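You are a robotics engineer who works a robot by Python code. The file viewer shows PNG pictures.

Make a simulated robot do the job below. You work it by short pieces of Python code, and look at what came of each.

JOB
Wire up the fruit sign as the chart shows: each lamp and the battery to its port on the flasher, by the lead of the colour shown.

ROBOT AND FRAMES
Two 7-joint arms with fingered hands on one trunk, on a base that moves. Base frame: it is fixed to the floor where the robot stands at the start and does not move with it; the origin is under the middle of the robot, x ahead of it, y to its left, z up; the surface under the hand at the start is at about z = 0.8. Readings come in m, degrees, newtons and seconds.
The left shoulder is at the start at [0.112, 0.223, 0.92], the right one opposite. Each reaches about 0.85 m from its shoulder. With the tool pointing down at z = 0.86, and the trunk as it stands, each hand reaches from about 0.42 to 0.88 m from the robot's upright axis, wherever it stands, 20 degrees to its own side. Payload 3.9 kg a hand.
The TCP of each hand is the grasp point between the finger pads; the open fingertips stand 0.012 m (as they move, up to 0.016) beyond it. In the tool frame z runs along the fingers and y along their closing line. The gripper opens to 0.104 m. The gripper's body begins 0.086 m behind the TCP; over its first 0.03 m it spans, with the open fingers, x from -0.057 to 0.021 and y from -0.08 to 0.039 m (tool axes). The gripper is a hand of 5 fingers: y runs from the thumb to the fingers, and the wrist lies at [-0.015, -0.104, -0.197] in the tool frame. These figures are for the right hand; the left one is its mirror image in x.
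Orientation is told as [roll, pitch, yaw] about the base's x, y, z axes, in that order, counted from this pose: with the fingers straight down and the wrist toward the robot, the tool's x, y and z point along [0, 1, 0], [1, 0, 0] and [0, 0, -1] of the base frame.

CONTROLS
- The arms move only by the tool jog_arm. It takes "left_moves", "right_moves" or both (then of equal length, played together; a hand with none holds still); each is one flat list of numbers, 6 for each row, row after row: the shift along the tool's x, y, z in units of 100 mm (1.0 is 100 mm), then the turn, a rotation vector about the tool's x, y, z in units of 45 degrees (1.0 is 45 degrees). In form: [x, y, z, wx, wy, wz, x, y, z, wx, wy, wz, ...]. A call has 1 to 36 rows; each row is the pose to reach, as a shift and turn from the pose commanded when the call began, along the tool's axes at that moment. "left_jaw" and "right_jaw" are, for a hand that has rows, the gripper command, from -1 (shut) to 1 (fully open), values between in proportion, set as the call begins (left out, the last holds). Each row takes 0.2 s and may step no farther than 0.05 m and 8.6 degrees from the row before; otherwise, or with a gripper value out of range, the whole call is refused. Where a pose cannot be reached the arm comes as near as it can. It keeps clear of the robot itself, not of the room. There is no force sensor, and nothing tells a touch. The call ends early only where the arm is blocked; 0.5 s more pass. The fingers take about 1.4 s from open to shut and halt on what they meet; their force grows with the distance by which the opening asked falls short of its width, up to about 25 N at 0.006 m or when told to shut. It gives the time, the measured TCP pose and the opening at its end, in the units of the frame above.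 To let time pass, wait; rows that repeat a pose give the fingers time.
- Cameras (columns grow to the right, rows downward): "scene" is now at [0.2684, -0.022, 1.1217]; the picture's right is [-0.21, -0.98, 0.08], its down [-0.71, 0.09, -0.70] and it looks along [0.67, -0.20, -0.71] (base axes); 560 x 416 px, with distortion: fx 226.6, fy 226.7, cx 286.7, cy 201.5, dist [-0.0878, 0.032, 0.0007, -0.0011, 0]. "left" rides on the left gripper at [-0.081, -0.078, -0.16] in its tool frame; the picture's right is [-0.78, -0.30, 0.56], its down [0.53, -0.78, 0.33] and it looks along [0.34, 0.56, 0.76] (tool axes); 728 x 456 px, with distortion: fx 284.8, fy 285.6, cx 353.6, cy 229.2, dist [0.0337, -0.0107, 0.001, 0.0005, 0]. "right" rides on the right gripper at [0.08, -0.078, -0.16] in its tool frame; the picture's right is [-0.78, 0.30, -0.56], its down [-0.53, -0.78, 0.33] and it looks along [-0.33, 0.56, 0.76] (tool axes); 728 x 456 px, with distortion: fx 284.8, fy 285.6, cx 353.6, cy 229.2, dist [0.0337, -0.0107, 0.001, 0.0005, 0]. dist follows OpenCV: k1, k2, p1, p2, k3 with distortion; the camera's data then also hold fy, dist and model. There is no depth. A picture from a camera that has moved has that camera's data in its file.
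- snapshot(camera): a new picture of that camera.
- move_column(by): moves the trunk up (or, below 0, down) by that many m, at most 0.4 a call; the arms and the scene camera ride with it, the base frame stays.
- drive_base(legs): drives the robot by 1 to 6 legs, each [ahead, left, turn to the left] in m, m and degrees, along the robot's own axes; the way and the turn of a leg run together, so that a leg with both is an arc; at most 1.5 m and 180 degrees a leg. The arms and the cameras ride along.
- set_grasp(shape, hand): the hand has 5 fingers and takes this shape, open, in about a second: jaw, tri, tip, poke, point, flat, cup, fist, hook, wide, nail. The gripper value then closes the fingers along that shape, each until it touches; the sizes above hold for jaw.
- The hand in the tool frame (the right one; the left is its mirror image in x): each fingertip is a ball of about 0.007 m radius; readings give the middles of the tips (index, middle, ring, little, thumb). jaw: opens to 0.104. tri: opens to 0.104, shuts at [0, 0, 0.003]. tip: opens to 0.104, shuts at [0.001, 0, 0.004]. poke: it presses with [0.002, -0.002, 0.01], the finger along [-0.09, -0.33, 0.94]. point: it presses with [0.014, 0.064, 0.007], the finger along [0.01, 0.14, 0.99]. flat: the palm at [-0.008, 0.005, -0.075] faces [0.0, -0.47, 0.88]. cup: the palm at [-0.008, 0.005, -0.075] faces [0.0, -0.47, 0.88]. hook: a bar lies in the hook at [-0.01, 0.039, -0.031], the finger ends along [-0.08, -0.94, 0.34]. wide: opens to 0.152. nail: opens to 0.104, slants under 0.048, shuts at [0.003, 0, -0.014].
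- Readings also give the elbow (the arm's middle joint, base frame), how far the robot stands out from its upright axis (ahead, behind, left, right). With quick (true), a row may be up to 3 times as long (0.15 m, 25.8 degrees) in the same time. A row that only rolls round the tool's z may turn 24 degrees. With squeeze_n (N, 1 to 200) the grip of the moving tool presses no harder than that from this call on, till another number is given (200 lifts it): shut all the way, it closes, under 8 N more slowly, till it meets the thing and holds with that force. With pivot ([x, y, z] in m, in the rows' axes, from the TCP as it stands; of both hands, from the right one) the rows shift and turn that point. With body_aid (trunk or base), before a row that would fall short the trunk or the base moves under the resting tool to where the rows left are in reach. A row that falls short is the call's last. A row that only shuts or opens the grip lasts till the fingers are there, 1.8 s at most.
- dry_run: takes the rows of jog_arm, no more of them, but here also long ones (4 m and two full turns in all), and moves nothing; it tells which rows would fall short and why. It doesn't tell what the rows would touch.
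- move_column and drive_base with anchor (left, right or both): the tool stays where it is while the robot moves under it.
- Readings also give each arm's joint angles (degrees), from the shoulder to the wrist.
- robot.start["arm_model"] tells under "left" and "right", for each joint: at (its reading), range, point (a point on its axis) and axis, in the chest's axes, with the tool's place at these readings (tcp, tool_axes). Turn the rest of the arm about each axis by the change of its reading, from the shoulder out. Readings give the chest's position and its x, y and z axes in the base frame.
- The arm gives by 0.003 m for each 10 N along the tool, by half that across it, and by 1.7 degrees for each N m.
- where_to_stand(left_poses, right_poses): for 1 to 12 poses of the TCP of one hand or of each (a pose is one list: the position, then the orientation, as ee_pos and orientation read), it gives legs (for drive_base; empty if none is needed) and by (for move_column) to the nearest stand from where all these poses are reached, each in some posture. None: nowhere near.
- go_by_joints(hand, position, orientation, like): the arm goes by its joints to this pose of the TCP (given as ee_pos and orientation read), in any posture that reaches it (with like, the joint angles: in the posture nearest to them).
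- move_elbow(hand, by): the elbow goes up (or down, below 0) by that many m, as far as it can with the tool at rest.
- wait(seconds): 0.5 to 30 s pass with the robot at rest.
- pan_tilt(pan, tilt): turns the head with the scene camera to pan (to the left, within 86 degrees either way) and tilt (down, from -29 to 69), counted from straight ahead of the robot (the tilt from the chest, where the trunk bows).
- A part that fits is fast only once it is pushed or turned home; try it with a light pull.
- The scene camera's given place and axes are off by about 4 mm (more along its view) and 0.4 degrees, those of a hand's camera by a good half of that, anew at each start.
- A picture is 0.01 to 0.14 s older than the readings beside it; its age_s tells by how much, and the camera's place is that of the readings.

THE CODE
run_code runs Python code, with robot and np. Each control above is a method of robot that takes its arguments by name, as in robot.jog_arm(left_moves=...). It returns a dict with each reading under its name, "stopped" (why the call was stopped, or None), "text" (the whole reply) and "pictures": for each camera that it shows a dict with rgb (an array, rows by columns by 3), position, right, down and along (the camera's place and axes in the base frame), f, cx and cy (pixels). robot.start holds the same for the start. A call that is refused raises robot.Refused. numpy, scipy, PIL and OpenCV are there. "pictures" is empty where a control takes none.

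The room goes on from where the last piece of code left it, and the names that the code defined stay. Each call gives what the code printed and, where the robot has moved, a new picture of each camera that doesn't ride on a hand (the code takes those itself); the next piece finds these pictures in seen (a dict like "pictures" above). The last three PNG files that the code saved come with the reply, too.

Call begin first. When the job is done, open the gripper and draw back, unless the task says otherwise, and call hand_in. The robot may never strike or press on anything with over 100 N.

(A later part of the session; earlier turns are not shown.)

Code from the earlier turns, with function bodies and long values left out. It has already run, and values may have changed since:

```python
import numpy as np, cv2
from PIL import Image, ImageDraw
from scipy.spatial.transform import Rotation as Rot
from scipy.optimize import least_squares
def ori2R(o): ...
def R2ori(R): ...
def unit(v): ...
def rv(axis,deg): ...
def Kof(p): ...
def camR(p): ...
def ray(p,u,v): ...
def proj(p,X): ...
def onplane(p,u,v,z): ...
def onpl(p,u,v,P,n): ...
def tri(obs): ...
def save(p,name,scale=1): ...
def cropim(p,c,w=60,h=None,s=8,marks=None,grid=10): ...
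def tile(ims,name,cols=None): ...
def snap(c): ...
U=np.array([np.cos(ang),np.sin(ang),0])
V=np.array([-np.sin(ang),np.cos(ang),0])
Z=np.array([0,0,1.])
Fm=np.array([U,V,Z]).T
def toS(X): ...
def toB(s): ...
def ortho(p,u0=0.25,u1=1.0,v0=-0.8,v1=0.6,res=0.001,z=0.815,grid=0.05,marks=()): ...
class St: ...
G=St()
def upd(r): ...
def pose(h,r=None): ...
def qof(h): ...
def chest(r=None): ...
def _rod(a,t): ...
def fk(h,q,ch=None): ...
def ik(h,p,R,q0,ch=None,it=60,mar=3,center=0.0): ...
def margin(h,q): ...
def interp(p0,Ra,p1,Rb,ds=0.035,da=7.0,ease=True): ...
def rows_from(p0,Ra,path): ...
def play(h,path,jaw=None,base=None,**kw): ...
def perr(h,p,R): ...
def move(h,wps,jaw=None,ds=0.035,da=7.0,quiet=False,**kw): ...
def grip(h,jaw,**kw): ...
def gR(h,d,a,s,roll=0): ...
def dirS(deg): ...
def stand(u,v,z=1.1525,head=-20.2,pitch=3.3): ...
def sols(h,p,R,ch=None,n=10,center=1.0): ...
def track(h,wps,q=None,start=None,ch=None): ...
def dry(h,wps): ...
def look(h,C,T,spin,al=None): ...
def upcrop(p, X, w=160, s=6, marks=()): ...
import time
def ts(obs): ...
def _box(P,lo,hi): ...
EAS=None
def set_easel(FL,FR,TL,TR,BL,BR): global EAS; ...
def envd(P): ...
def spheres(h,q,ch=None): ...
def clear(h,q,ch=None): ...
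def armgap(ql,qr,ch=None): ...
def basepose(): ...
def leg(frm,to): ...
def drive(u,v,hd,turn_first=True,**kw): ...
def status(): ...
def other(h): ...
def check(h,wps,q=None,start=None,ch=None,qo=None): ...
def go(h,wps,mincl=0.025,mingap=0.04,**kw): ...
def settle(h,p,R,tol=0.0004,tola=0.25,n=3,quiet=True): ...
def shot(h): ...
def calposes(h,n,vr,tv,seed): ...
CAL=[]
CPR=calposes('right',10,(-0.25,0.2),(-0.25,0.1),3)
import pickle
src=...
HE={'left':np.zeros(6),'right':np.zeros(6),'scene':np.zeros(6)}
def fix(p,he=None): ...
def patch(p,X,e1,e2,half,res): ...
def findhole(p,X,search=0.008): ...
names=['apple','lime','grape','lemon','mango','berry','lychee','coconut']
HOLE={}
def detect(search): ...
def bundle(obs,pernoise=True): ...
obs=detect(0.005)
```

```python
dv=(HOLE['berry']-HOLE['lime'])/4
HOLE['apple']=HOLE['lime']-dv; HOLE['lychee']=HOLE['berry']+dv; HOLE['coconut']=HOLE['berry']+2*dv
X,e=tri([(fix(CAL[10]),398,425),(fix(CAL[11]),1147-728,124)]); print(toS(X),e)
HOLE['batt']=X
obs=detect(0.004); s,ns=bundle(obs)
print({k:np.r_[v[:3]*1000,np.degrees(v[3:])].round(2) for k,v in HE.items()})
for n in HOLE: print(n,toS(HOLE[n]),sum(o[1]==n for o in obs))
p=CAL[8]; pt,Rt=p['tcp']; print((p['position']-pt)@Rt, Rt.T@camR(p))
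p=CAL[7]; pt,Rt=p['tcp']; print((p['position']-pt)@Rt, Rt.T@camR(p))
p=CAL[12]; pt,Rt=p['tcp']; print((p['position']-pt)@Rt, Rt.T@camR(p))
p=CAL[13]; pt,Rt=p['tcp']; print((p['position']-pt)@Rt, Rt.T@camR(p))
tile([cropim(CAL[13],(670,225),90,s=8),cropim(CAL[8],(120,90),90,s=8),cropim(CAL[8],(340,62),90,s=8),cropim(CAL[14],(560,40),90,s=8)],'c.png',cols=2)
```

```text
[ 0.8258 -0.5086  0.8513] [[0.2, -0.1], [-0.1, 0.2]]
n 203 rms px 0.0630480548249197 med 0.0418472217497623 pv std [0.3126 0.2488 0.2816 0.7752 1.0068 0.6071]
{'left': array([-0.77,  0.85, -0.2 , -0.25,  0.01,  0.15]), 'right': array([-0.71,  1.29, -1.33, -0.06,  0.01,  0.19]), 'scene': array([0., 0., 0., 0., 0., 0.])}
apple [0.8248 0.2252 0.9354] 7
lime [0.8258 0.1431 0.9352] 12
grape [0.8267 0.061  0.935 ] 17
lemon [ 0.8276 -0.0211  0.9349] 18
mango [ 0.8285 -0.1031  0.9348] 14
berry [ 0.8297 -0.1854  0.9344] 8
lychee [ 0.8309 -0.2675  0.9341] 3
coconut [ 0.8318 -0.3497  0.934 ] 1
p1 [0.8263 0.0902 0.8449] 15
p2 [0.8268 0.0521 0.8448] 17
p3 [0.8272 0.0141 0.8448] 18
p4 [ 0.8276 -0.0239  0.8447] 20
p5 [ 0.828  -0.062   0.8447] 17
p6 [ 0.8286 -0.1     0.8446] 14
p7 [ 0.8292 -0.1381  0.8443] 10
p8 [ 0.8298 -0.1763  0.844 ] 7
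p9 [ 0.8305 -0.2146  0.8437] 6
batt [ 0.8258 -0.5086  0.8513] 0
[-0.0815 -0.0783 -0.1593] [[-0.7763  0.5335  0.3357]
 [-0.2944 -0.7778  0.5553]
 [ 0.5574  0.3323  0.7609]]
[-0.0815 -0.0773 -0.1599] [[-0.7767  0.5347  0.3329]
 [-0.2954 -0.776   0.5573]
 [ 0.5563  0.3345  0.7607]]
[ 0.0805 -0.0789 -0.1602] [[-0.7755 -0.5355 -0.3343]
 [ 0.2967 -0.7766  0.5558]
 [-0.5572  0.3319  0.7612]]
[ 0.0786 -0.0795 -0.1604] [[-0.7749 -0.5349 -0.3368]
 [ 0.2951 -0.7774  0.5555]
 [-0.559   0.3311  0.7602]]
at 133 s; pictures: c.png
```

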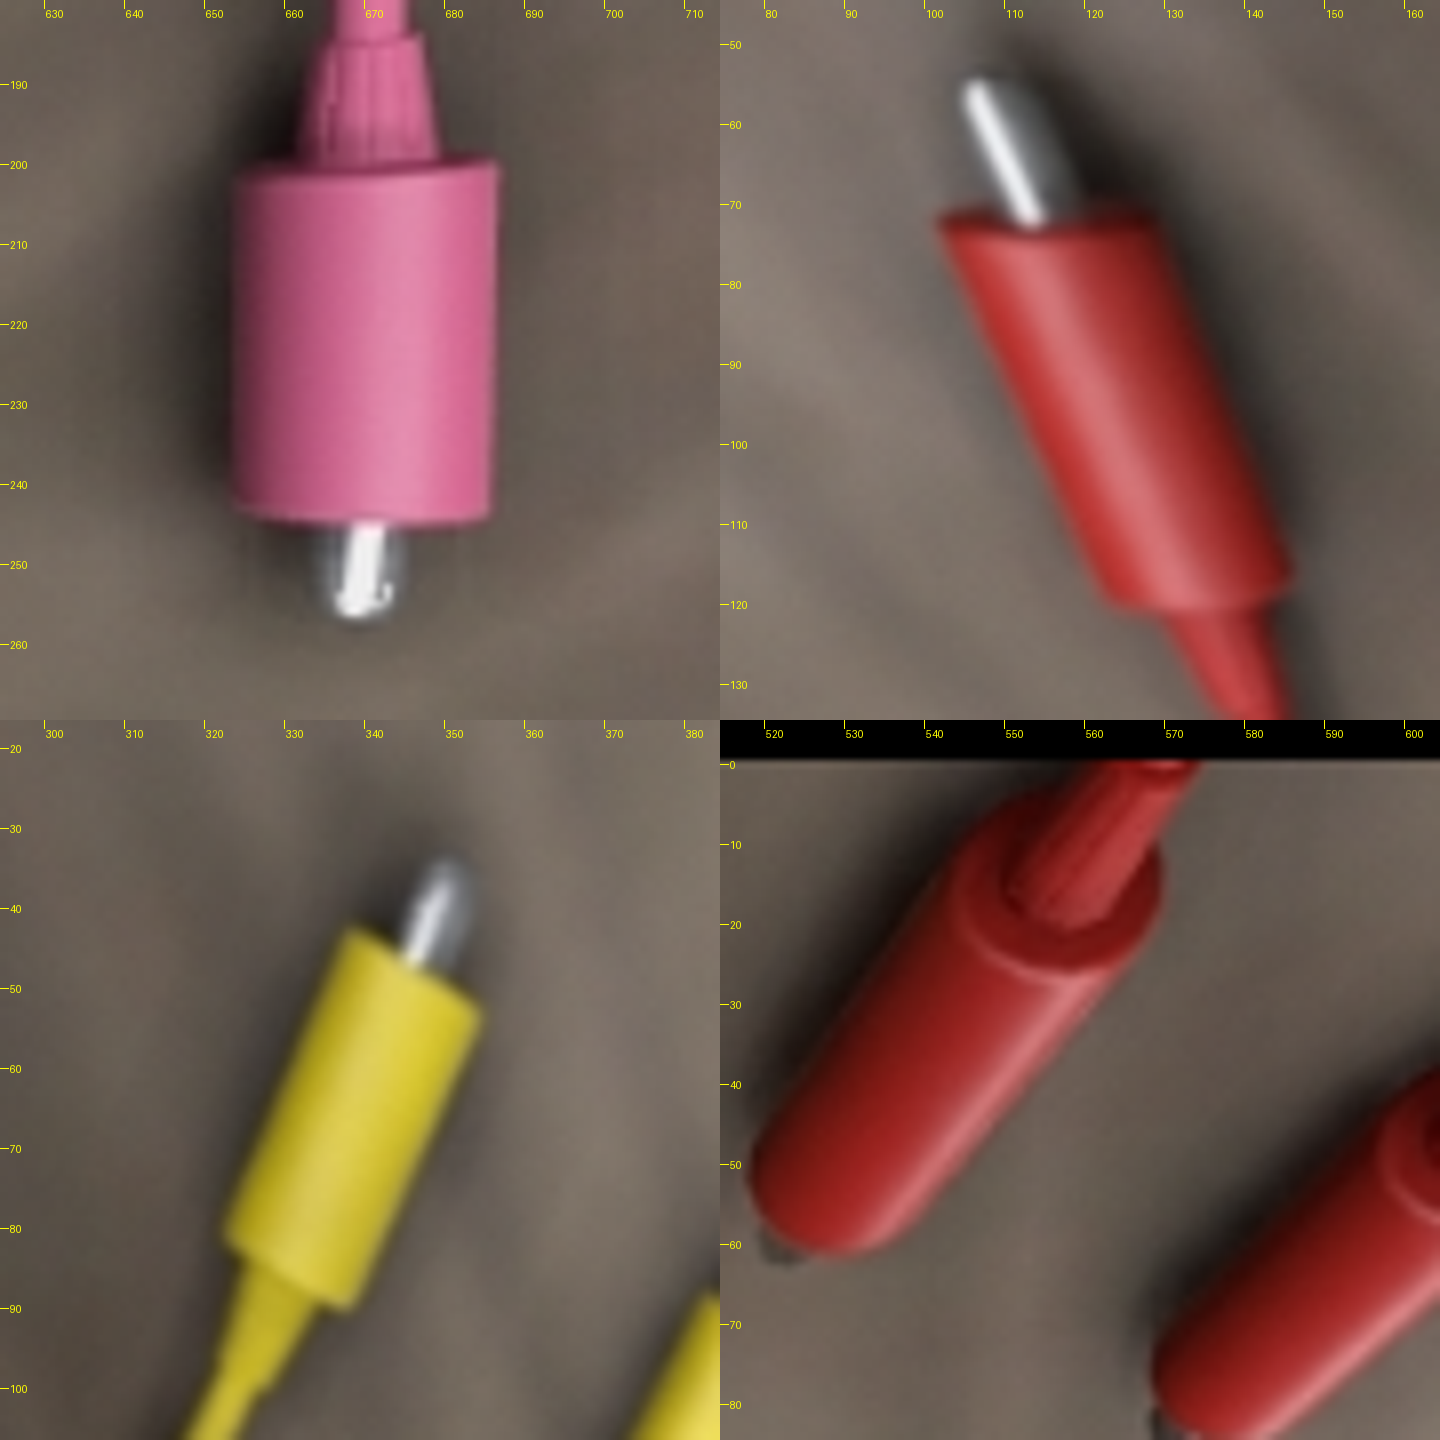

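```python
src=r'''
from scipy.ndimage import map_coordinates, gaussian_filter1d
PL=dict(rb=0.007,lb=0.030,lp=0.012,rp=0.0027)
def cyl_pts(c,F,d,rb,lb,ns=14,nr=14,srange=(0.06,0.94),rear=True):
    w=(c-F)-d*((c-F)@d); D=np.linalg.norm(w); e1=w/D; e2=np.cross(d,e1); phi=np.arccos(min(1,rb/D))
    P=[];T=[];O=[];K=[]
    for sg in (1,-1):
        n=np.cos(phi)*e1+sg*np.sin(phi)*e2
        for s in np.linspace(*srange,ns): P.append(F-d*s*lb+n*rb); T.append(d); O.append(n); K.append(0)
    for C,od,ex,k in ((F,d,0.42,1),(F-d*lb,-d,0.62,2)):
        if k==2 and not rear: continue
        seen=(c-C)@od>0
        for sg in (1,-1):
            for lat in np.linspace(ex,0.9,nr//2):
                th=np.arcsin(lat); th=np.pi-th if seen else th
                n=np.cos(th)*e1+sg*np.sin(th)*e2
                P.append(C+n*rb); T.append(np.cross(d,n)); O.append(od if not seen else od); K.append(k)
    return np.array(P),np.array(T),np.array(O),np.array(K)
def edge_obs(p,F,d,rb,lb,rng=3.0,mode='chroma',occl=(),**kw):
    c=np.array(p['position']); P,T,O,K=cyl_pts(c,F,d,rb,lb,**kw)
    m=proj(p,P); t=proj(p,P+T*1e-4)-m; t/=np.linalg.norm(t,axis=1)[:,None]; n=np.stack([t[:,1],-t[:,0]],1)
    ctr=proj(p,F-d*lb/2); n*=np.sign(((m-ctr)*n).sum(1))[:,None]
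    ts=np.arange(-rng-2,rng+2.01,0.2); xy=m[:,None,:]+ts[None,:,None]*n[:,None,:]
    H,W=p['rgb'].shape[:2]; ok=(xy[...,0].min(1)>0)&(xy[...,0].max(1)<W-1)&(xy[...,1].min(1)>0)&(xy[...,1].max(1)<H-1)
    if '_sp' not in p:
        from scipy.ndimage import spline_filter
        p['_sp']=[spline_filter(p['rgb'][...,k].astype(float),3) for k in range(3)]
    col=np.stack([map_coordinates(p['_sp'][k],[xy[...,1],xy[...,0]],order=3,prefilter=False,mode='nearest') for k in range(3)],-1)
    g=gaussian_filter1d(col,2.5,axis=1,order=1)/0.2
    if isinstance(mode,str):
        gm=g.mean(-1,keepdims=True); s=np.sqrt(((g-gm)**2).sum(-1)*1.0+(0.35 if mode=='chroma' else 3)*gm[...,0]**2)
    else:
        s=-(g@unit(mode))
    s=s*np.exp(-0.5*(ts/(rng*1.5))**2); s[:,np.abs(ts)>rng]=0
    i=s.argmax(1); i=np.clip(i,1,len(ts)-2); k=np.arange(len(i)); a,b,cc=s[k,i-1],s[k,i],s[k,i+1]
    off=ts[i]+0.2*(a-cc)/(2*(a-2*b+cc)-1e-9); ok&=(b>4)&(np.abs(ts[i])<rng-0.25)
    for Cc,rr in occl:
        v=P-c; L=np.linalg.norm(v,axis=1); v=v/L[:,None]; tt=v@(Cc-c); dist=np.linalg.norm((Cc-c)-tt[:,None]*v,axis=1); ok&=dist>rr
    return dict(xy=m+off[:,None]*n,n=n,ok=ok,w=np.clip(b/15,0.3,1),K=K)
def fitplug(views,x0,f2pose,prior=None,mode='chroma',rngs=(4,2.5,1.5,1.5),occl=(),**kw):
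    x=np.array(x0,float)
    for rng in rngs:
        F,d,rb,lb=f2pose(x); E=[edge_obs(p,F,d,rb,lb,rng,mode,occl,**kw) for p in views]
        def res(x):
            F,d,rb,lb=f2pose(x); r=[]
            for p,e in zip(views,E):
                m=proj(p,cyl_pts(np.array(p['position']),F,d,rb,lb,**kw)[0]); r.append((((m-e['xy'])*e['n']).sum(1)*e['w'])[e['ok']]/0.25)
            if prior is not None: r.append(prior(x))
            return np.concatenate(r)
        s=least_squares(res,x,loss='cauchy',f_scale=max(1.0,rng*1.0),x_scale=0.001,max_nfev=20); x=s.x
    return x,s,E
def drawplug(p,F,d,E=None,w=70,s=7,extra=(),rb=None,lb=None):
    rb=rb or PL['rb']; lb=lb or PL['lb']; c=proj(p,F-d*lb*0.25); x0=int(round(c[0]-w/2)); y0=int(round(c[1]-w/2))
    im=cropim(p,c,w,s=s,marks=extra); dr=ImageDraw.Draw(im); tf=lambda m:[((a-x0+.5)*s,(b-y0+.5)*s) for a,b in np.atleast_2d(m)]
    cam=np.array(p['position']); e1=unit((cam-F)-d*((cam-F)@d)); e2=np.cross(d,e1); th=np.linspace(0,2*np.pi,40)[:,None]
    for C in (F,F-d*lb): dr.line(tf(proj(p,C+rb*(np.cos(th)*e1+np.sin(th)*e2))),fill=(0,255,255))
    for sg in (1,-1):
        dr.line(tf(proj(p,[F+sg*rb*e2,F-d*lb+sg*rb*e2])),fill=(0,255,255))
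        dr.line(tf(proj(p,[F+sg*PL['rp']*e2,F+d*(PL['lp']-PL['rp'])+sg*PL['rp']*e2,F+d*PL['lp']])),fill=(0,255,255))
    if E is not None:
        for (a,b) in tf(E['xy'][E['ok']]): dr.ellipse([a-1,b-1,a+1,b+1],fill=(255,255,255))
    return im
def sph(az,el=0): return np.cos(el)*(np.cos(az)*U+np.sin(az)*V)+np.sin(el)*Z
'''
open('h8.py','w').write(src); exec(src)
CF=[fix(p) for p in CAL]
Fq,e=tri([(CF[8],346.5,47.5),(CF[0],391,143),(CF[2],408,727-456)]); Bq,e2=tri([(CF[8],330,86),(CF[0],377,163),(CF[2],405,750-456)]); print(toS(Fq),toS(Bq),e,e2)
dq=unit(Fq-Bq); x0=np.r_[Fq,np.arctan2(dq@V,dq@U),0,0.007,0.03]
f2=lambda x:(x[:3],sph(x[3],x[4]),x[5],x[6])
vs=[CF[i] for i in (0,2,3,8,5,12,14,15)]
x,s,E=fitplug(vs,x0,f2); print(toS(x[:3]),np.degrees(x[3:5]),x[5:],np.median(abs(s.fun))*0.25)
tile([drawplug(p,*f2(x)[:2],e,rb=x[5],lb=x[6],s=5) for p,e in zip(vs,E)],'c.png',cols=4)
```

```text
[0.6808 0.0662 0.8096] [0.6637 0.0464 0.8027] [[-2.7, 3.6], [-0.0, -0.4], [1.6, -2.1]] [[1.4, 1.0], [-1.9, -1.1], [1.2, -0.4]]
[0.6838 0.0666 0.8077] [39.0502 -2.8795] [0.0067 0.0317] 0.23515499046278127
at 133 s; pictures: c.png
```

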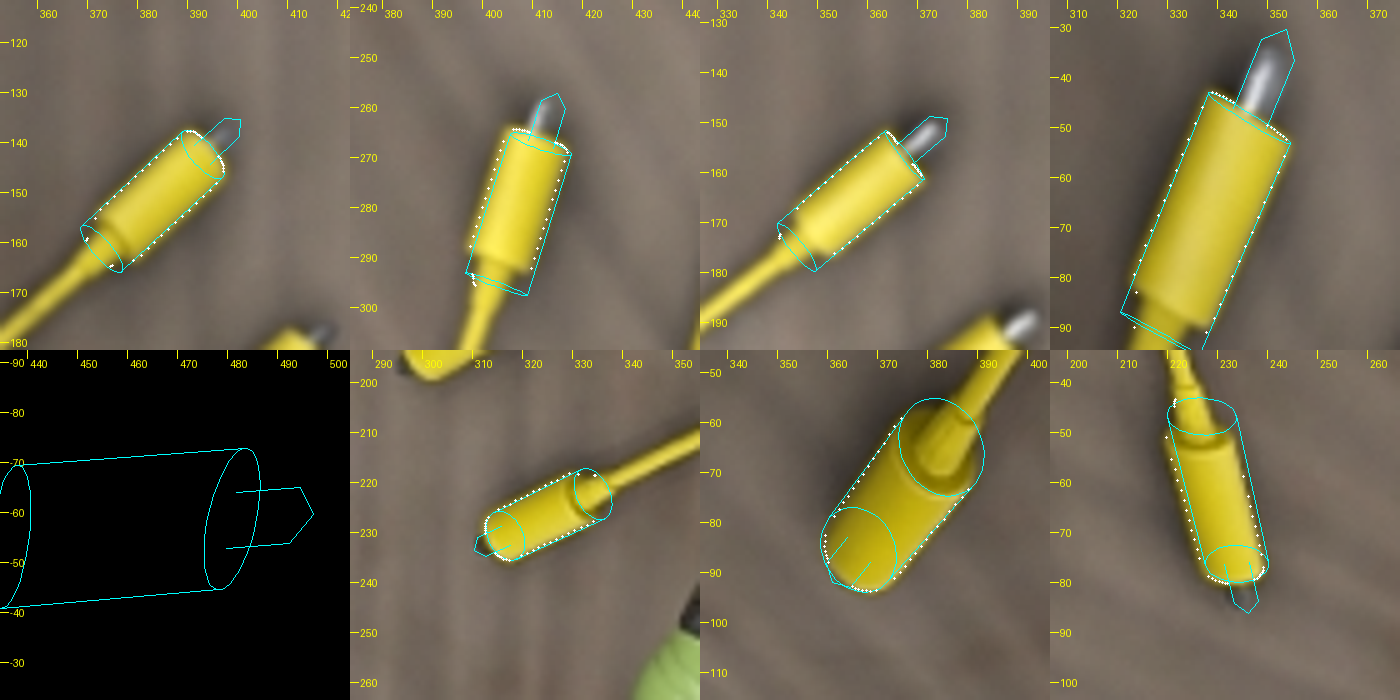

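```python
def visible(p,X,m=25):
    c=(X-p['position'])@camR(p)
    if c[2]<0.05 or np.hypot(c[0],c[1])>1.5*c[2]: return False
    u,v=proj(p,X); return m<u<728-m and m<v<456-m
def initfrom(p,f,b,z=0.807):
    F=onplane(p,*f,z); B=onplane(p,*b,z); d=unit(F-B); return np.r_[F,np.arctan2(d@V,d@U),0,0.0066,0.028]
for nm,(k,f,b),ks in [('yel',(8,(346.5,47.5),(330,86)),(0,2,3,8,12,14,15)),('red',(8,(115,72),(134,118)),(0,1,3,8,13,14)),('pink',(13,(670,241),(670,197)),(0,5,11,13)),('grn',(3,(1114-728,522-456),(1110-728,492-456)),(0,1,2,3,12,13,14,15))]:
    vs=[CF[i] for i in ks]; x0=initfrom(CF[k],f,b)
    x,s,E=fitplug(vs,x0,f2,rngs=(2.5,2,1.5,1.5)); print(nm,toS(x[:3]),np.degrees(x[3:5]),x[5:],np.median(abs(s.fun))*0.25)
    if nm in('yel','red','grn'): tile([drawplug(p,*f2(x)[:2],e,rb=x[5],lb=x[6],s=5) for p,e in zip(vs,E)],nm+'.png',cols=4)
```

```text
yel [0.684  0.0666 0.8079] [38.8456 -0.8485] [0.0068 0.0274] 0.2788922497085992
red [0.5416 0.1142 0.8081] [65.8522 -0.1892] [0.0067 0.0272] 0.26742066497103056
pink [ 0.52   -0.1776  0.8094] [132.8306   2.7634] [0.006  0.0271] 0.13374888759253226
grn [0.7024 0.1518 0.8066] [-74.5017  -1.475 ] [0.0066 0.0277] 0.26298298350073623
at 133 s; pictures: yel.png, red.png, grn.png
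```

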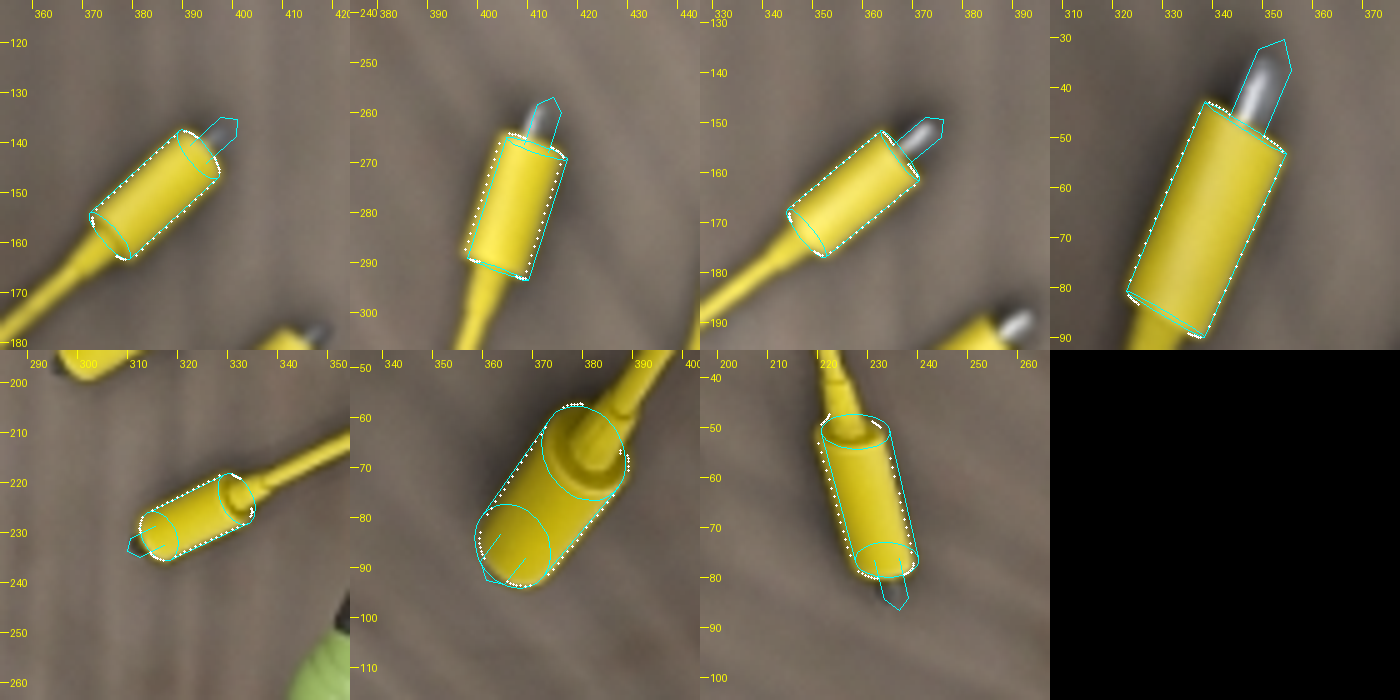

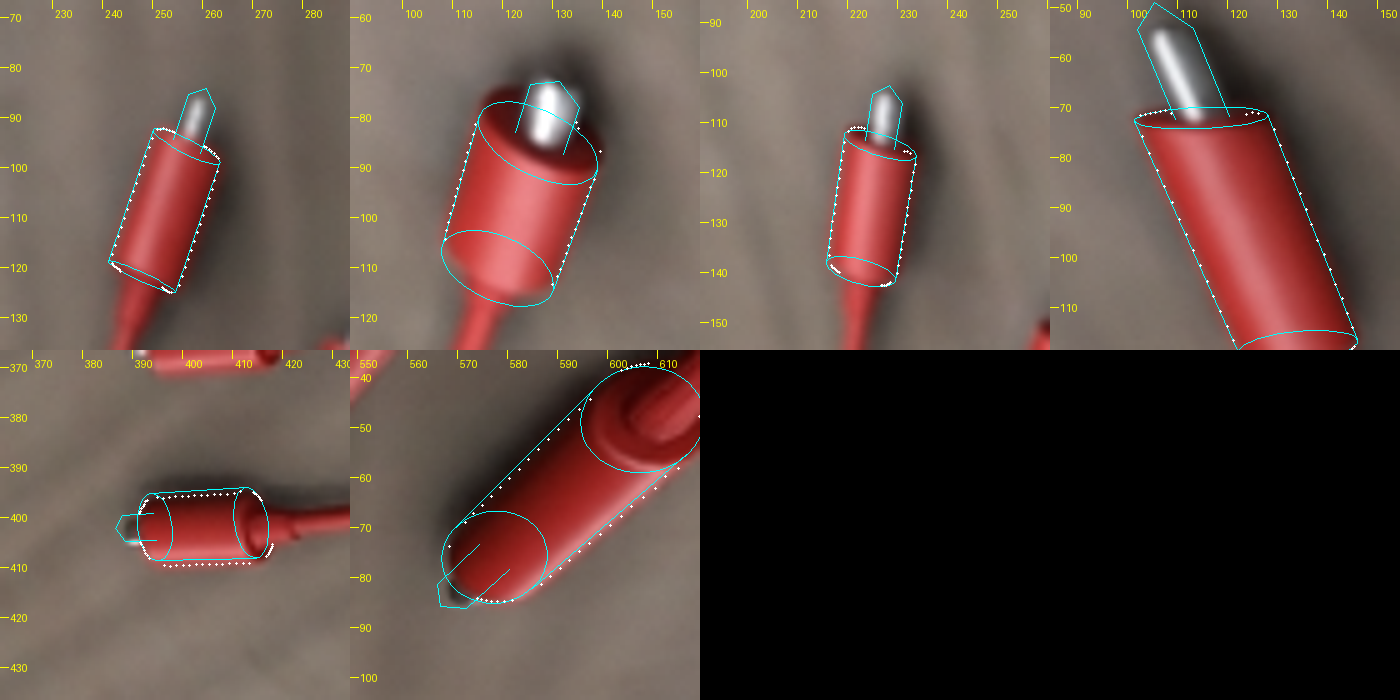

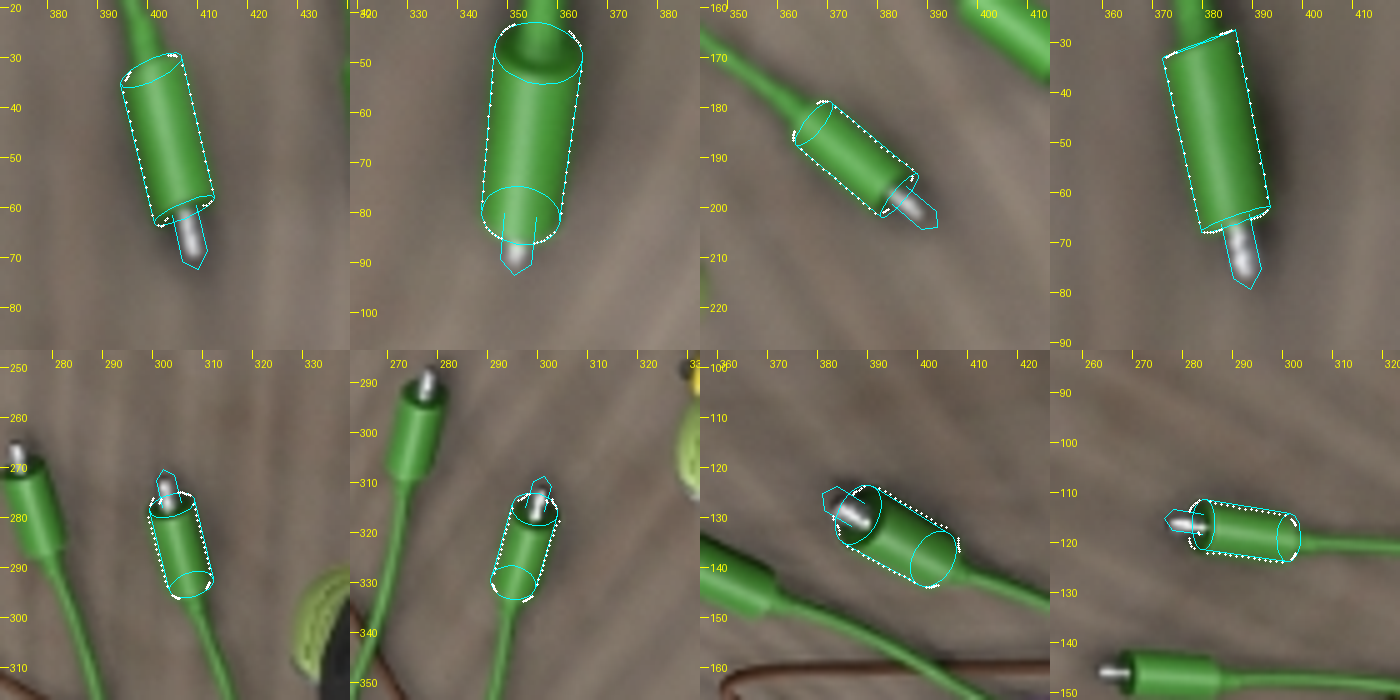

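```python
src=r'''
PL.update(rb=0.0067,lb=0.0274,lp=0.0098); ZT=0.80; ZP=0.8073
NI=dirS(0.72); NV=np.cross(Z,NI)
AT=40.0
GP={'right':np.array([0.001,-0.0005,0.0035]),'left':np.array([-0.001,-0.0005,0.0035])}
def gpose(h,F,d,a=None,s=1,back=0.017,roll=0,dz=0.0):
    R=gR(h,d,AT if a is None else a,s,roll); return np.array(F)-unit(d)*back+Z*dz-R@GP[h],R
def selfd(h,q,ch):
    S,rad,nm=spheres(h,q,ch); L=(S-ch[0])@ch[1]; k=2
    d1=_box(L[k:],[-0.15,-0.15,-0.2],[0.10,0.15,0.1])-rad[k:]; d2=np.linalg.norm(L[k:]-[0.05,0,0.25],axis=1)-0.11-rad[k:]
    return min(d1.min(),d2.min())
LEGS=np.array([[0.40,0.519],[0.40,0.647],[0.417,-0.685]])
def stand_ok(u,v,hd):
    if u+0.06*np.cos(np.radians(hd))+0.17*abs(np.sin(np.radians(hd)))>0.32: return False
    return np.linalg.norm(LEGS-[u,v],axis=1).min()>0.41
QN=np.array([70,35,-75,100,-125,70,-40.])
def qscore(h,q,ch):
    return min(margin(h,q)/25,(clear(h,q,ch)[0]-0.01)/0.06,(q[3]-25)/25,(selfd(h,q,ch))/0.05)
def evalstand(h,poses,st,z=None,q0=None):
    z=z or G.r['chest position'][2]; ch=stand(st[0],st[1],z,st[2]-20.2); q=QN if q0 is None else q0
    q,e=ik(h,*poses[0],q,ch,it=25,center=0.6,mar=0)
    if e>1e-3: return -1-e,[q]
    sc=qscore(h,q,ch); QQ=[q]
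    for a,b in zip(poses[:-1],poses[1:]):
        Q,w,mm=track(h,[b],q,a,ch)
        if w>2e-3: return -0.5-w,QQ
        sc=min([sc]+[qscore(h,x,ch) for x in Q[::2]+[Q[-1]]]); q=Q[-1]; QQ.append(q)
    return sc,QQ
def findstand(h,poses,n=250,z=None,near=None,show=3,q0=None):
    rs=np.random.RandomState(1); res=[]; near=basepose() if near is None else near
    def tr(st):
        if not stand_ok(*st): return
        sc,QQ=evalstand(h,poses,st,z,q0); res.append((min(sc,1.0)-0.15*np.hypot(st[0]-near[0],st[1]-near[1])-0.001*abs(st[2]-near[2]),sc,st,QQ))
    tr(tuple(near))
    for k in range(n): tr((rs.uniform(-0.1,0.26),rs.uniform(-0.45,0.5),rs.uniform(-55,55)))
    for k in range(n//2):
        b=max(res,key=lambda r:r[0])[2]; tr((b[0]+rs.randn()*0.025,b[1]+rs.randn()*0.04,b[2]+rs.randn()*6))
    res.sort(key=lambda r:-r[0]); _,sc,st,QQ=res[0]; ch=stand(st[0],st[1],z or G.r['chest position'][2],st[2]-20.2)
    if show:
        print('stand',np.round(st,3),'score',round(sc,2))
        for q in QQ: print('   ',q.round(0),clear(h,q,ch),round(selfd(h,q,ch),3))
    return st,QQ
def up(pz,dz): return (pz[0]+Z*dz,pz[1])
'''
open('h9.py','w').write(src); exec(src)
# straight rows
for grp,pitch,zz in ((names,0.082,0.935),(['p%d'%i for i in range(1,10)],0.038,0.8448)):
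    idx=[1,2,3,4] if grp is names else [0,1,2,3,4,5]
    c=np.mean([HOLE[grp[i]]+NV*pitch*i for i in idx],0); c[2]=zz
    for i,n in enumerate(grp):
        X=c-NV*pitch*i; print(n,((HOLE[n]-X)@Fm*1000).round(1)); HOLE[n]=X
t0=time.time()
pk=gpose('left',toB([0.7024,0.1518,ZP]),dirS(-74.5)); ins=gpose('left',HOLE['p1'],NI); pre=gpose('left',HOLE['p1']-NI*0.07+Z*0.04,NI)
for z in (1.155,1.22):
    findstand('left',[up(pk,0.1),pk,up(pk,0.08),pre,ins],z=z); print(time.time()-t0)
```

```text
apple [0.2 0.3 0.4]
lime [0.2 0.1 0.2]
grape [0.1 0.  0. ]
lemon [-0.1 -0.1 -0.1]
mango [-0.2 -0.1 -0.2]
berry [ 0.  -0.4 -0.6]
lychee [ 0.2 -0.5 -0.9]
coconut [ 0.1 -0.7 -1. ]
p1 [0.1 0.1 0.1]
p2 [0.1 0.1 0. ]
p3 [ 0.  0. -0.]
p4 [-0.1 -0.  -0.1]
p5 [-0.1 -0.1 -0.1]
p6 [-0.1 -0.1 -0.2]
p7 [ 0.1 -0.2 -0.5]
p8 [ 0.2 -0.4 -0.8]
p9 [ 0.4 -0.6 -1.1]
stand [  0.071  -0.033 -23.401] score 0.07
    [  58.   89.  -73.  107. -129.   25.  -84.] (0.115, 'palm-sign') 0.274
    [  47.   82.  -76.   98. -161.   16.  -57.] (0.045, 'palm-table') 0.269
    [  59.   88.  -78.  106. -135.   23.  -80.] (0.124, 'palm-sign') 0.274
    [  65.   42.  -71.   91. -159.  113.  -16.] (0.084, 'cam-sign') 0.207
    [  66.   35.  -73.   69. -161.   98.  -21.] (0.014, 'cam-sign') 0.194
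9.376707792282104
stand [  0.049  -0.062 -11.289] score 0.03
    [  64.   66.  -80.   86. -117.   21. -107.] (0.115, 'palm-sign') 0.249
    [  55.   58.  -82.   73. -121.    9. -106.] (0.045, 'palm-table') 0.233
    [  62.   65.  -81.   84. -118.   19. -106.] (0.124, 'palm-sign') 0.246
    [  68.   25.  -81.   68. -161.   96.  -18.] (0.084, 'cam-sign') 0.175
    [  69.    8.  -81.   29. -161.   74.  -25.] (0.014, 'cam-sign') 0.146
18.72368812561035
at 133 s; pictures: none, as the robot has not moved
```

```python
src=r'''
AT=42.0
def envd(P):
    P=toS(P)
    return {'table':_box(P,[0.36,-0.72,0.76],[1.1,2,ZT]),'sign':np.minimum(_box(P,[0.825,-0.40,0.8],[0.89,0.275,1.16]),_box(P,[0.803,-0.385,0.99],[0.88,0.26,1.08])),
      'batt':_box(P,[0.825,-0.58,0.8],[0.95,-0.445,0.93]),'easel':EAS.query(P)[0]-0.008}
def armclear(h,q,ch):
    S,rad,nm=spheres(h,q,ch); return min((d[:8]-rad[:8]).min() for d in envd(S).values())
def qscore(h,q,ch):
    return min(margin(h,q)/22,(armclear(h,q,ch)-0.01)/0.06,(q[3]-25)/25,(selfd(h,q,ch))/0.05)
'''
open('h9.py','a').write(src); exec(src)
pk=gpose('left',toB([0.7024,0.1518,ZP]),dirS(-74.5)); ins=gpose('left',HOLE['p1'],NI); pre=gpose('left',HOLE['p1']-NI*0.07+Z*0.04,NI)
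for z in (1.155,1.22):
    findstand('left',[up(pk,0.1),pk,up(pk,0.08),pre,ins],z=z)
for z in (1.155,1.22):
    findstand('left',[pre,ins],z=z)
```

```text
stand [  0.13   -0.365 -29.627] score 0.86
    [  -3.  109.  -82.   62. -116.  -61.  -68.] (0.115, 'palm-sign') 0.265
    [  -3.   93.  -78.   50. -119.  -58.  -71.] (0.043, 'palm-table') 0.275
    [  -4.  106.  -81.   61. -116.  -61.  -70.] (0.123, 'palm-table') 0.268
    [ -28.  128.  -39.  111.   30.  -47. -144.] (0.093, 'cam-sign') 0.227
    [ -46.  123.  -21.   92.   38.  -43. -153.] (0.023, 'cam-sign') 0.238
stand [ 0.102 -0.138 -0.6  ] score 0.1
    [  65.   62.  -81.   82.  -89.   20. -138.] (0.115, 'palm-sign') 0.243
    [  50.   53.  -72.   68.  -72.   15. -165.] (0.043, 'palm-table') 0.222
    [  65.   61.  -83.   80.  -85.   17. -142.] (0.123, 'palm-table') 0.241
    [  78.   26. -103.   78. -151.   89.   -7.] (0.093, 'cam-sign') 0.185
    [  74.   13. -102.   48. -150.   74.  -15.] (0.023, 'cam-sign') 0.159
stand [  0.062  -0.017 -14.461] score 1.02
    [  96.   23. -119.   78. -127.   93.    3.] (0.093, 'cam-sign') 0.184
    [  88.   14. -119.   50. -128.   80.   -8.] (0.023, 'cam-sign') 0.169
stand [  0.095  -0.01  -13.856] score 1.03
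    [  89.   20. -121.   79. -130.   92.   11.] (0.093, 'cam-sign') 0.18
    [  82.   12. -121.   51. -131.   79.   -1.] (0.023, 'cam-sign') 0.163
at 133 s; pictures: none, as the robot has not moved
```

```python
QN=np.array([60,35,-55,90,15,-60,110.])
for z in (1.155,1.22):
    findstand('left',[up(pk,0.1),pk,up(pk,0.08),pre,ins],z=z,near=(0.18,0,0))
pk2=gpose('right',toB([0.5416,0.1142,ZP]),dirS(66)); ins2=gpose('right',HOLE['p3'],NI); pre2=gpose('right',HOLE['p3']-NI*0.07+Z*0.04,NI)
findstand('right',[up(pk2,0.1),pk2,up(pk2,0.08),pre2,ins2],z=1.2,near=(0.18,0,0))
pk2=gpose('right',toB([0.52,-0.1776,ZP]),dirS(133)); ins2=gpose('right',HOLE['p8'],NI); pre2=gpose('right',HOLE['p8']-NI*0.07+Z*0.04,NI)
findstand('right',[up(pk2,0.1),pk2,up(pk2,0.08),pre2,ins2],z=1.2,near=(0.18,0,0))
findstand('right',[pre2,ins2],z=1.2,near=(0.18,0,0))
```

```text
stand [ 0.071 -0.219 -1.958] score 1.03
    [ 56.  62. -51.  69. 101. -41.  20.] (0.115, 'palm-sign') 0.242
    [ 47.  54. -48.  58. 108. -35.   4.] (0.043, 'palm-table') 0.225
    [ 54.  61. -51.  67. 103. -39.  17.] (0.123, 'palm-table') 0.24
    [ 59.  33. -57.  80.   6. -92. 140.] (0.093, 'cam-sign') 0.185
    [ 64.  21. -59.  51.   4. -76. 139.] (0.023, 'cam-sign') 0.166
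stand [ 0.146 -0.174 10.231] score 1.02
    [ 58.  52. -66.  78.  93. -30.  29.] (0.115, 'palm-sign') 0.224
    [ 48.  44. -62.  64. 104. -25.   7.] (0.043, 'palm-table') 0.2
    [ 57.  51. -67.  76.  95. -28.  25.] (0.123, 'palm-table') 0.222
    [ 48.  15. -56.  81.  -9. -93. 139.] (0.093, 'cam-sign') 0.126
    [ 55.   5. -57.  51. -10. -76. 142.] (0.023, 'cam-sign') 0.116
stand [-0.019  0.197 29.316] score 0.68
    [  9.  85. -37. 129.   6. -52. 145.] (0.143, 'palm-table') 0.227
    [  4.  72. -42. 116. -10. -47. 147.] (0.043, 'palm-table') 0.231
    [  8.  82. -38. 127.   2. -51. 145.] (0.123, 'palm-table') 0.228
    [ 43.  42. -36.  76.  -1. -94. 145.] (0.094, 'cam-sign') 0.194
    [ 54.  32. -39.  44.  -5. -75. 144.] (0.024, 'cam-sign') 0.179
stand [ 0.202 -0.005 10.514] score -0.51
    [ 40.  89. -68. 118. 138. -37. -30.] (-0.043, 'flange-easel') 0.224
    [ 33.  79. -73. 106. 142. -32. -45.] (-0.05, 'fore-easel') 0.227
    [ 40.  88. -70. 116. 138. -35. -33.] (-0.04, 'wrist-easel') 0.224
stand [0.105 0.028 1.025] score 1.03
    [ 38.   4. -26.  81. -33. -91. 122.] (0.078, 'elbow-table') 0.075
    [ 49.  -0. -26.  52. -33. -76. 130.] (0.022, 'cam-sign') 0.096
at 133 s; pictures: none, as the robot has not moved
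```

```python
go('right',(toB([0.55,-0.05,1.2]),gR('right',dirS(50),42,1)))
drive(-0.02,0.1,0)
r=upd(robot.move_column(by=0.05)); status()
src=r'''
def rob2B(p,R):
    x,y,hd=G.r['robot x, y, heading']; Rz=rv(Z,hd); return np.array([x,y,0])+Rz@np.array(p),Rz@R
def parkpose(h):
    sg=1 if h=='left' else -1
    return rob2B([0.42,0.27*sg,G.r['chest position'][2]+0.02],gR(h,[0.5,-0.866*sg,0],42,1))
def gbj(h,p,R,like):
    r=upd(robot.go_by_joints(hand=h,position=[float(x) for x in p],orientation=[float(x) for x in R2ori(R)],like=[float(x) for x in like]))
    print(h,'gbj',toS(pose(h)[0]),qof(h).round(0),'t',r['clock'])
'''
open('h9.py','a').write(src); exec(src)
for h in ('left','right'):
    p,R=parkpose(h); q,e=ik(h,p,R,[95,60,-65,110,80,-80,80]); print(h,q.round(0),e,fk(h,q)[2][3]); globals()['QP_'+h]=q
```

```text
right at [ 0.5518 -0.0485  1.1983] err [ 1.8  1.5 -1.7] 0.5 q [  93.   47.  -49.  124. -113.   94.  -72.] elb [ 0.28 -0.32  1.17] t 138.4
base [-0.021  0.105 -0.4  ] t 141.2
base [-0.021  0.105 -0.4  ] chest z 1.2049 gap 0.362
  left [0.3789 0.4133 1.2479] [ 89.  90. -49. 127. -91.  71. -93.] (0.478, 'palm-table') open 0.1037
  right [ 0.4368 -0.0135  1.2464] [  91.   46.  -51.  123. -114.   93.  -73.] (0.277, 'elbow-easel') open 0.0152
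left [ 95.  81. -58. 128.  80. -74.  94.] 4.166649945452512e-06 [0.2876 0.5861 1.2181]
right [ 94.  81. -58. 128.  80. -74.  94.] 4.440682037559153e-06 [-0.0987 -0.431   1.2197]
at 142 s; pictures: scene
```

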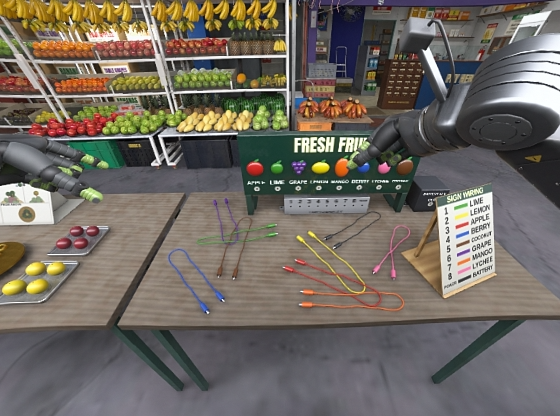

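```python
for h in ('left','right'):
    gbj(h,*parkpose(h),globals()['QP_'+h])
status()
ch=stand(0.12,-0.19,1.205,5-20.2); print([clear(h,qof(h),ch) for h in ('left','right')])
print(evalstand('left',[up(pk,0.1),pk,up(pk,0.08),pre,ins],(0.12,-0.19,5)))
```

```text
left gbj [0.4017 0.3711 1.2248] [ 81.  80. -45. 129.  79. -76.  94.] t 147.8
right gbj [ 0.3963 -0.1681  1.2344] [ 86.  80. -50. 129.  79. -75.  94.] t 153.4
base [-0.021  0.105 -0.4  ] chest z 1.2186 gap 0.47
  left [0.3999 0.3723 1.225 ] [ 79.  81. -44. 130.  78. -75.  94.] (0.448, 'elbow-table') open 0.1037
  right [ 0.3963 -0.1681  1.2344] [ 86.  80. -50. 129.  79. -75.  94.] (0.22, 'palm-easel') open 0.0152
[(0.329, 'palm-sign'), (0.119, 'palm-easel')]
(np.float64(0.988914816161481), [array([ 55.0195,  56.4467, -61.596 ,  74.5327,  98.4593, -30.7428,  22.8006]), array([ 45.5823,  46.7596, -56.0416,  59.8932, 108.7531, -27.4402,   1.3072]), array([ 53.6755,  55.1535, -62.1783,  72.2748, 100.8239, -29.0263,  19.2215]), array([ 49.0874,  21.312 , -54.4162,  79.8759,  -6.3026, -91.1571, 140.2659]), array([ 56.1615,  10.2292, -55.6699,  49.7229,  -7.5136, -74.067 , 142.0418])])
at 153 s; pictures: scene
```

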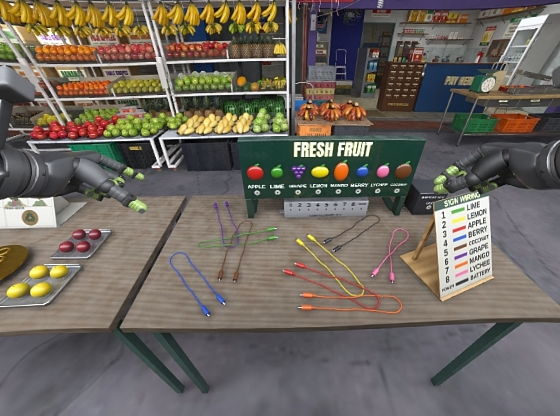

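```python
src=r'''
COL=dict(green=(70,145,50),yellow=(215,195,40),red=(170,40,40),blue=(40,80,185),brown=(112,66,44),purple=(100,40,150),orange=(215,100,40),pink=(215,105,150),black=(45,45,48))
def likeness(im,col):
    im=np.maximum(im,0)+3; s=im.sum(-1,keepdims=True); ch=im/s
    bg=np.array([0.372,0.335,0.293])
    if col=='black':
        L=s[...,0]/3; m=np.median(L)
        return np.clip((m*0.8-L)/(m*0.3),0,1)*np.clip(1-(np.linalg.norm(ch-np.array([0.33,0.33,0.34]),axis=-1)-0.02)/0.04,0,1)
    c=np.array(COL[col],float); c/=c.sum(); ax=c-bg; t=((ch-bg)@ax)/(ax@ax); perp=np.linalg.norm(ch-bg-t[...,None]*ax,axis=-1)/np.linalg.norm(ax)
    return np.clip(t*1.5,0,1)*np.clip(1.6-2*perp/np.maximum(t,0.5),0,1)
def coarse(p,col,F,yaw,sr=0.015,yr=20):
    res=0.0007; best=(-9,); C=np.array(F,float); C[2]=ZP
    for y in np.arange(yaw-yr,yaw+yr+1,4):
        d=dirS(y); l=np.cross(Z,d); C0=C-dirS(yaw)*0.014
        im,g,ok=patch(p,C0,d,l,sr+0.022,res); m=likeness(im,col).astype(np.float32)
        k=np.arange(-0.022,0.02201,res); a,b=np.meshgrid(k,k)
        T=((abs(a)<0.0142)&(abs(b)<0.007))|((a<0)&(abs(b)<0.0028)); W=(abs(b)<0.012)
        T=T.astype(np.float32); T=(T-T[W].mean())*W; T/=T[T>0].sum()
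        M=cv2.matchTemplate(m,T.astype(np.float32),cv2.TM_CCORR); j,i=np.unravel_index(M.argmax(),M.shape)
        if M[j,i]>best[0]: best=(float(M[j,i]),C0+d*((i-(M.shape[1]-1)/2)*res+0.0137)+l*(j-(M.shape[0]-1)/2)*res,y)
    return best
def handocc(h,tcp=None):
    p,R=tcp or pose(h); T=np.array(G.r[h+'_fingertips']); o=[]
    for t,dy,rr in ((T[0],0.011,0.0085),(T[4],-0.008,0.0098)):
        for k in (0,0.5,1,1.6,2.2): o.append((p+R@(t+np.array([0,dy,-0.016])*k),rr+0.001*k))
    return o
def locate(h,col,F,yaw,sr=0.015,yr=20,p=None,name='c.png'):
    p=p or fix(shot(h)); sc,F,y=coarse(p,col,F,yaw,sr,yr)
    f=lambda x:(np.array([x[0],x[1],ZP]),sph(x[2]),PL['rb'],PL['lb'])
    x,s,E=fitplug([p],[F[0],F[1],np.radians(y)],f,mode='lum' if col=='black' else 'chroma',rngs=(3,2,1.5,1.5),occl=handocc(h))
    F,d,_,_=f(x); print(col,'coarse',round(sc,2),'F',toS(F),'yaw',round(np.degrees(x[2]),1),'n',E[0]['ok'].sum(),'res',round(np.median(abs(s.fun))*0.25,2))
    G.locim=drawplug(p,F,d,E[0],w=100,s=6); G.lastp=p
    if name: tile([G.locim,Image.fromarray(p['rgb'])],name)
    return F,float(np.degrees(x[2]))
def jawof(w): return w/0.052-1
def hover(h,F,yaw,a=None,s=1,bk=0.03,dz=0.04):
    p,R=gpose(h,F,dirS(yaw),a,s); return (p-dirS(yaw)*bk+Z*dz,R)
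'''
open('h10.py','w').write(src); exec(src)
drive(0.12,-0.19,5,turn_first=False)
Fg,yg=toB([0.7024,0.1518,ZP]),-74.5
hv=hover('left',Fg,yg)
go('left',[up(hv,0.15),hv],jaw=jawof(0.03))
Fg,yg=locate('left','green',Fg,yg)
```

```text
base [ 0.118 -0.192  4.8  ] t 156.2
left at [0.6909 0.2008 0.8456] err [ 1.4  0.6 -3.6] 0.1 q [ 44.  49. -50.  60. 106. -34.   2.] elb [0.26 0.29 1.06] t 160.2
green coarse 0.71 F [0.7028 0.1526 0.8073] yaw -74.8 n 47 res 0.08
at 160 s; pictures: scene, c.png
```

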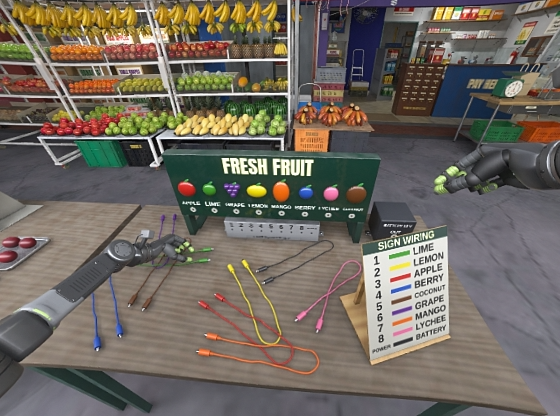

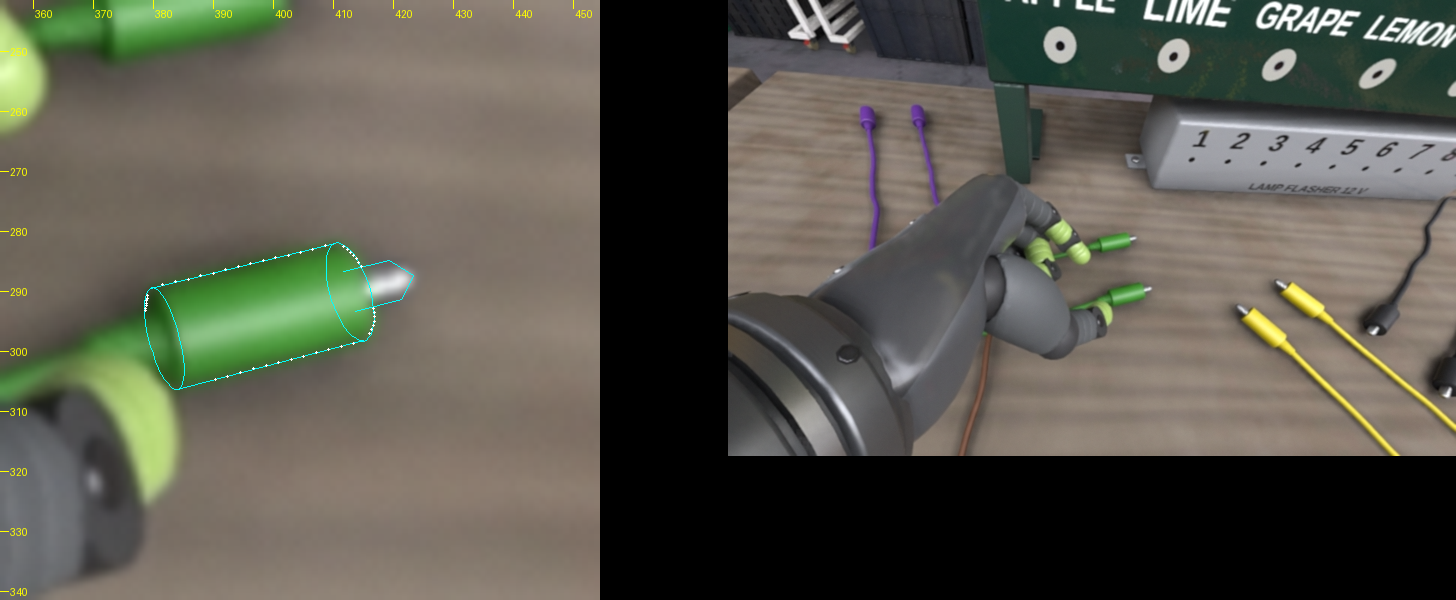

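```python
pk=gpose('left',Fg,dirS(yg),dz=0.0015)
move('left',up(pk,0.02)); settle('left',*up(pk,0.02),quiet=False)
move('left',up(pk,0.005),ds=0.005); 
move('left',pk,ds=0.003); settle('left',*pk,quiet=False)
print(G.r['left_fingertips'],G.r['left_opening'])
p=fix(shot('left')); PB=p
pt,Rt=pose('left'); tips=[proj(p,pt+Rt@np.array(t)) for t in G.r['left_fingertips']]
drawplug(p,Fg,dirS(yg),w=110,s=8,extra=[tips[0],tips[4]]).save('c.png')
```

```text
left at [0.6959 0.17   0.8341] err [-2.2 -2.1  3.4] 0.3 q [ 44.  46. -52.  61. 103. -31.   6.] elb [0.27 0.28 1.06] t 161.6
settled [ 0.  -0.9  1.2] 0.6
left at [0.7007 0.1734 0.8155] err [ 2.6  1.3 -0.2] 0.3 q [ 42.  44. -49.  56. 105. -32.  -1.] elb [0.27 0.27 1.04] t 164.6
left at [0.6972 0.1722 0.8135] err [-0.9  0.1  2.8] 0.3 q [ 43.  44. -52.  56. 107. -31.  -0.] elb [0.27 0.27 1.05] t 165.5
settled [0.1 0.6 1.1] 0.2
[[-0.0003, 0.0219, 0.0036], [0.0096, -0.0035, -0.0464], [0.0246, -0.0073, -0.0556], [0.0371, -0.0079, -0.0618], [-0.0009, -0.0231, 0.0031]] 0.0286
at 167 s; pictures: scene, c.png
```

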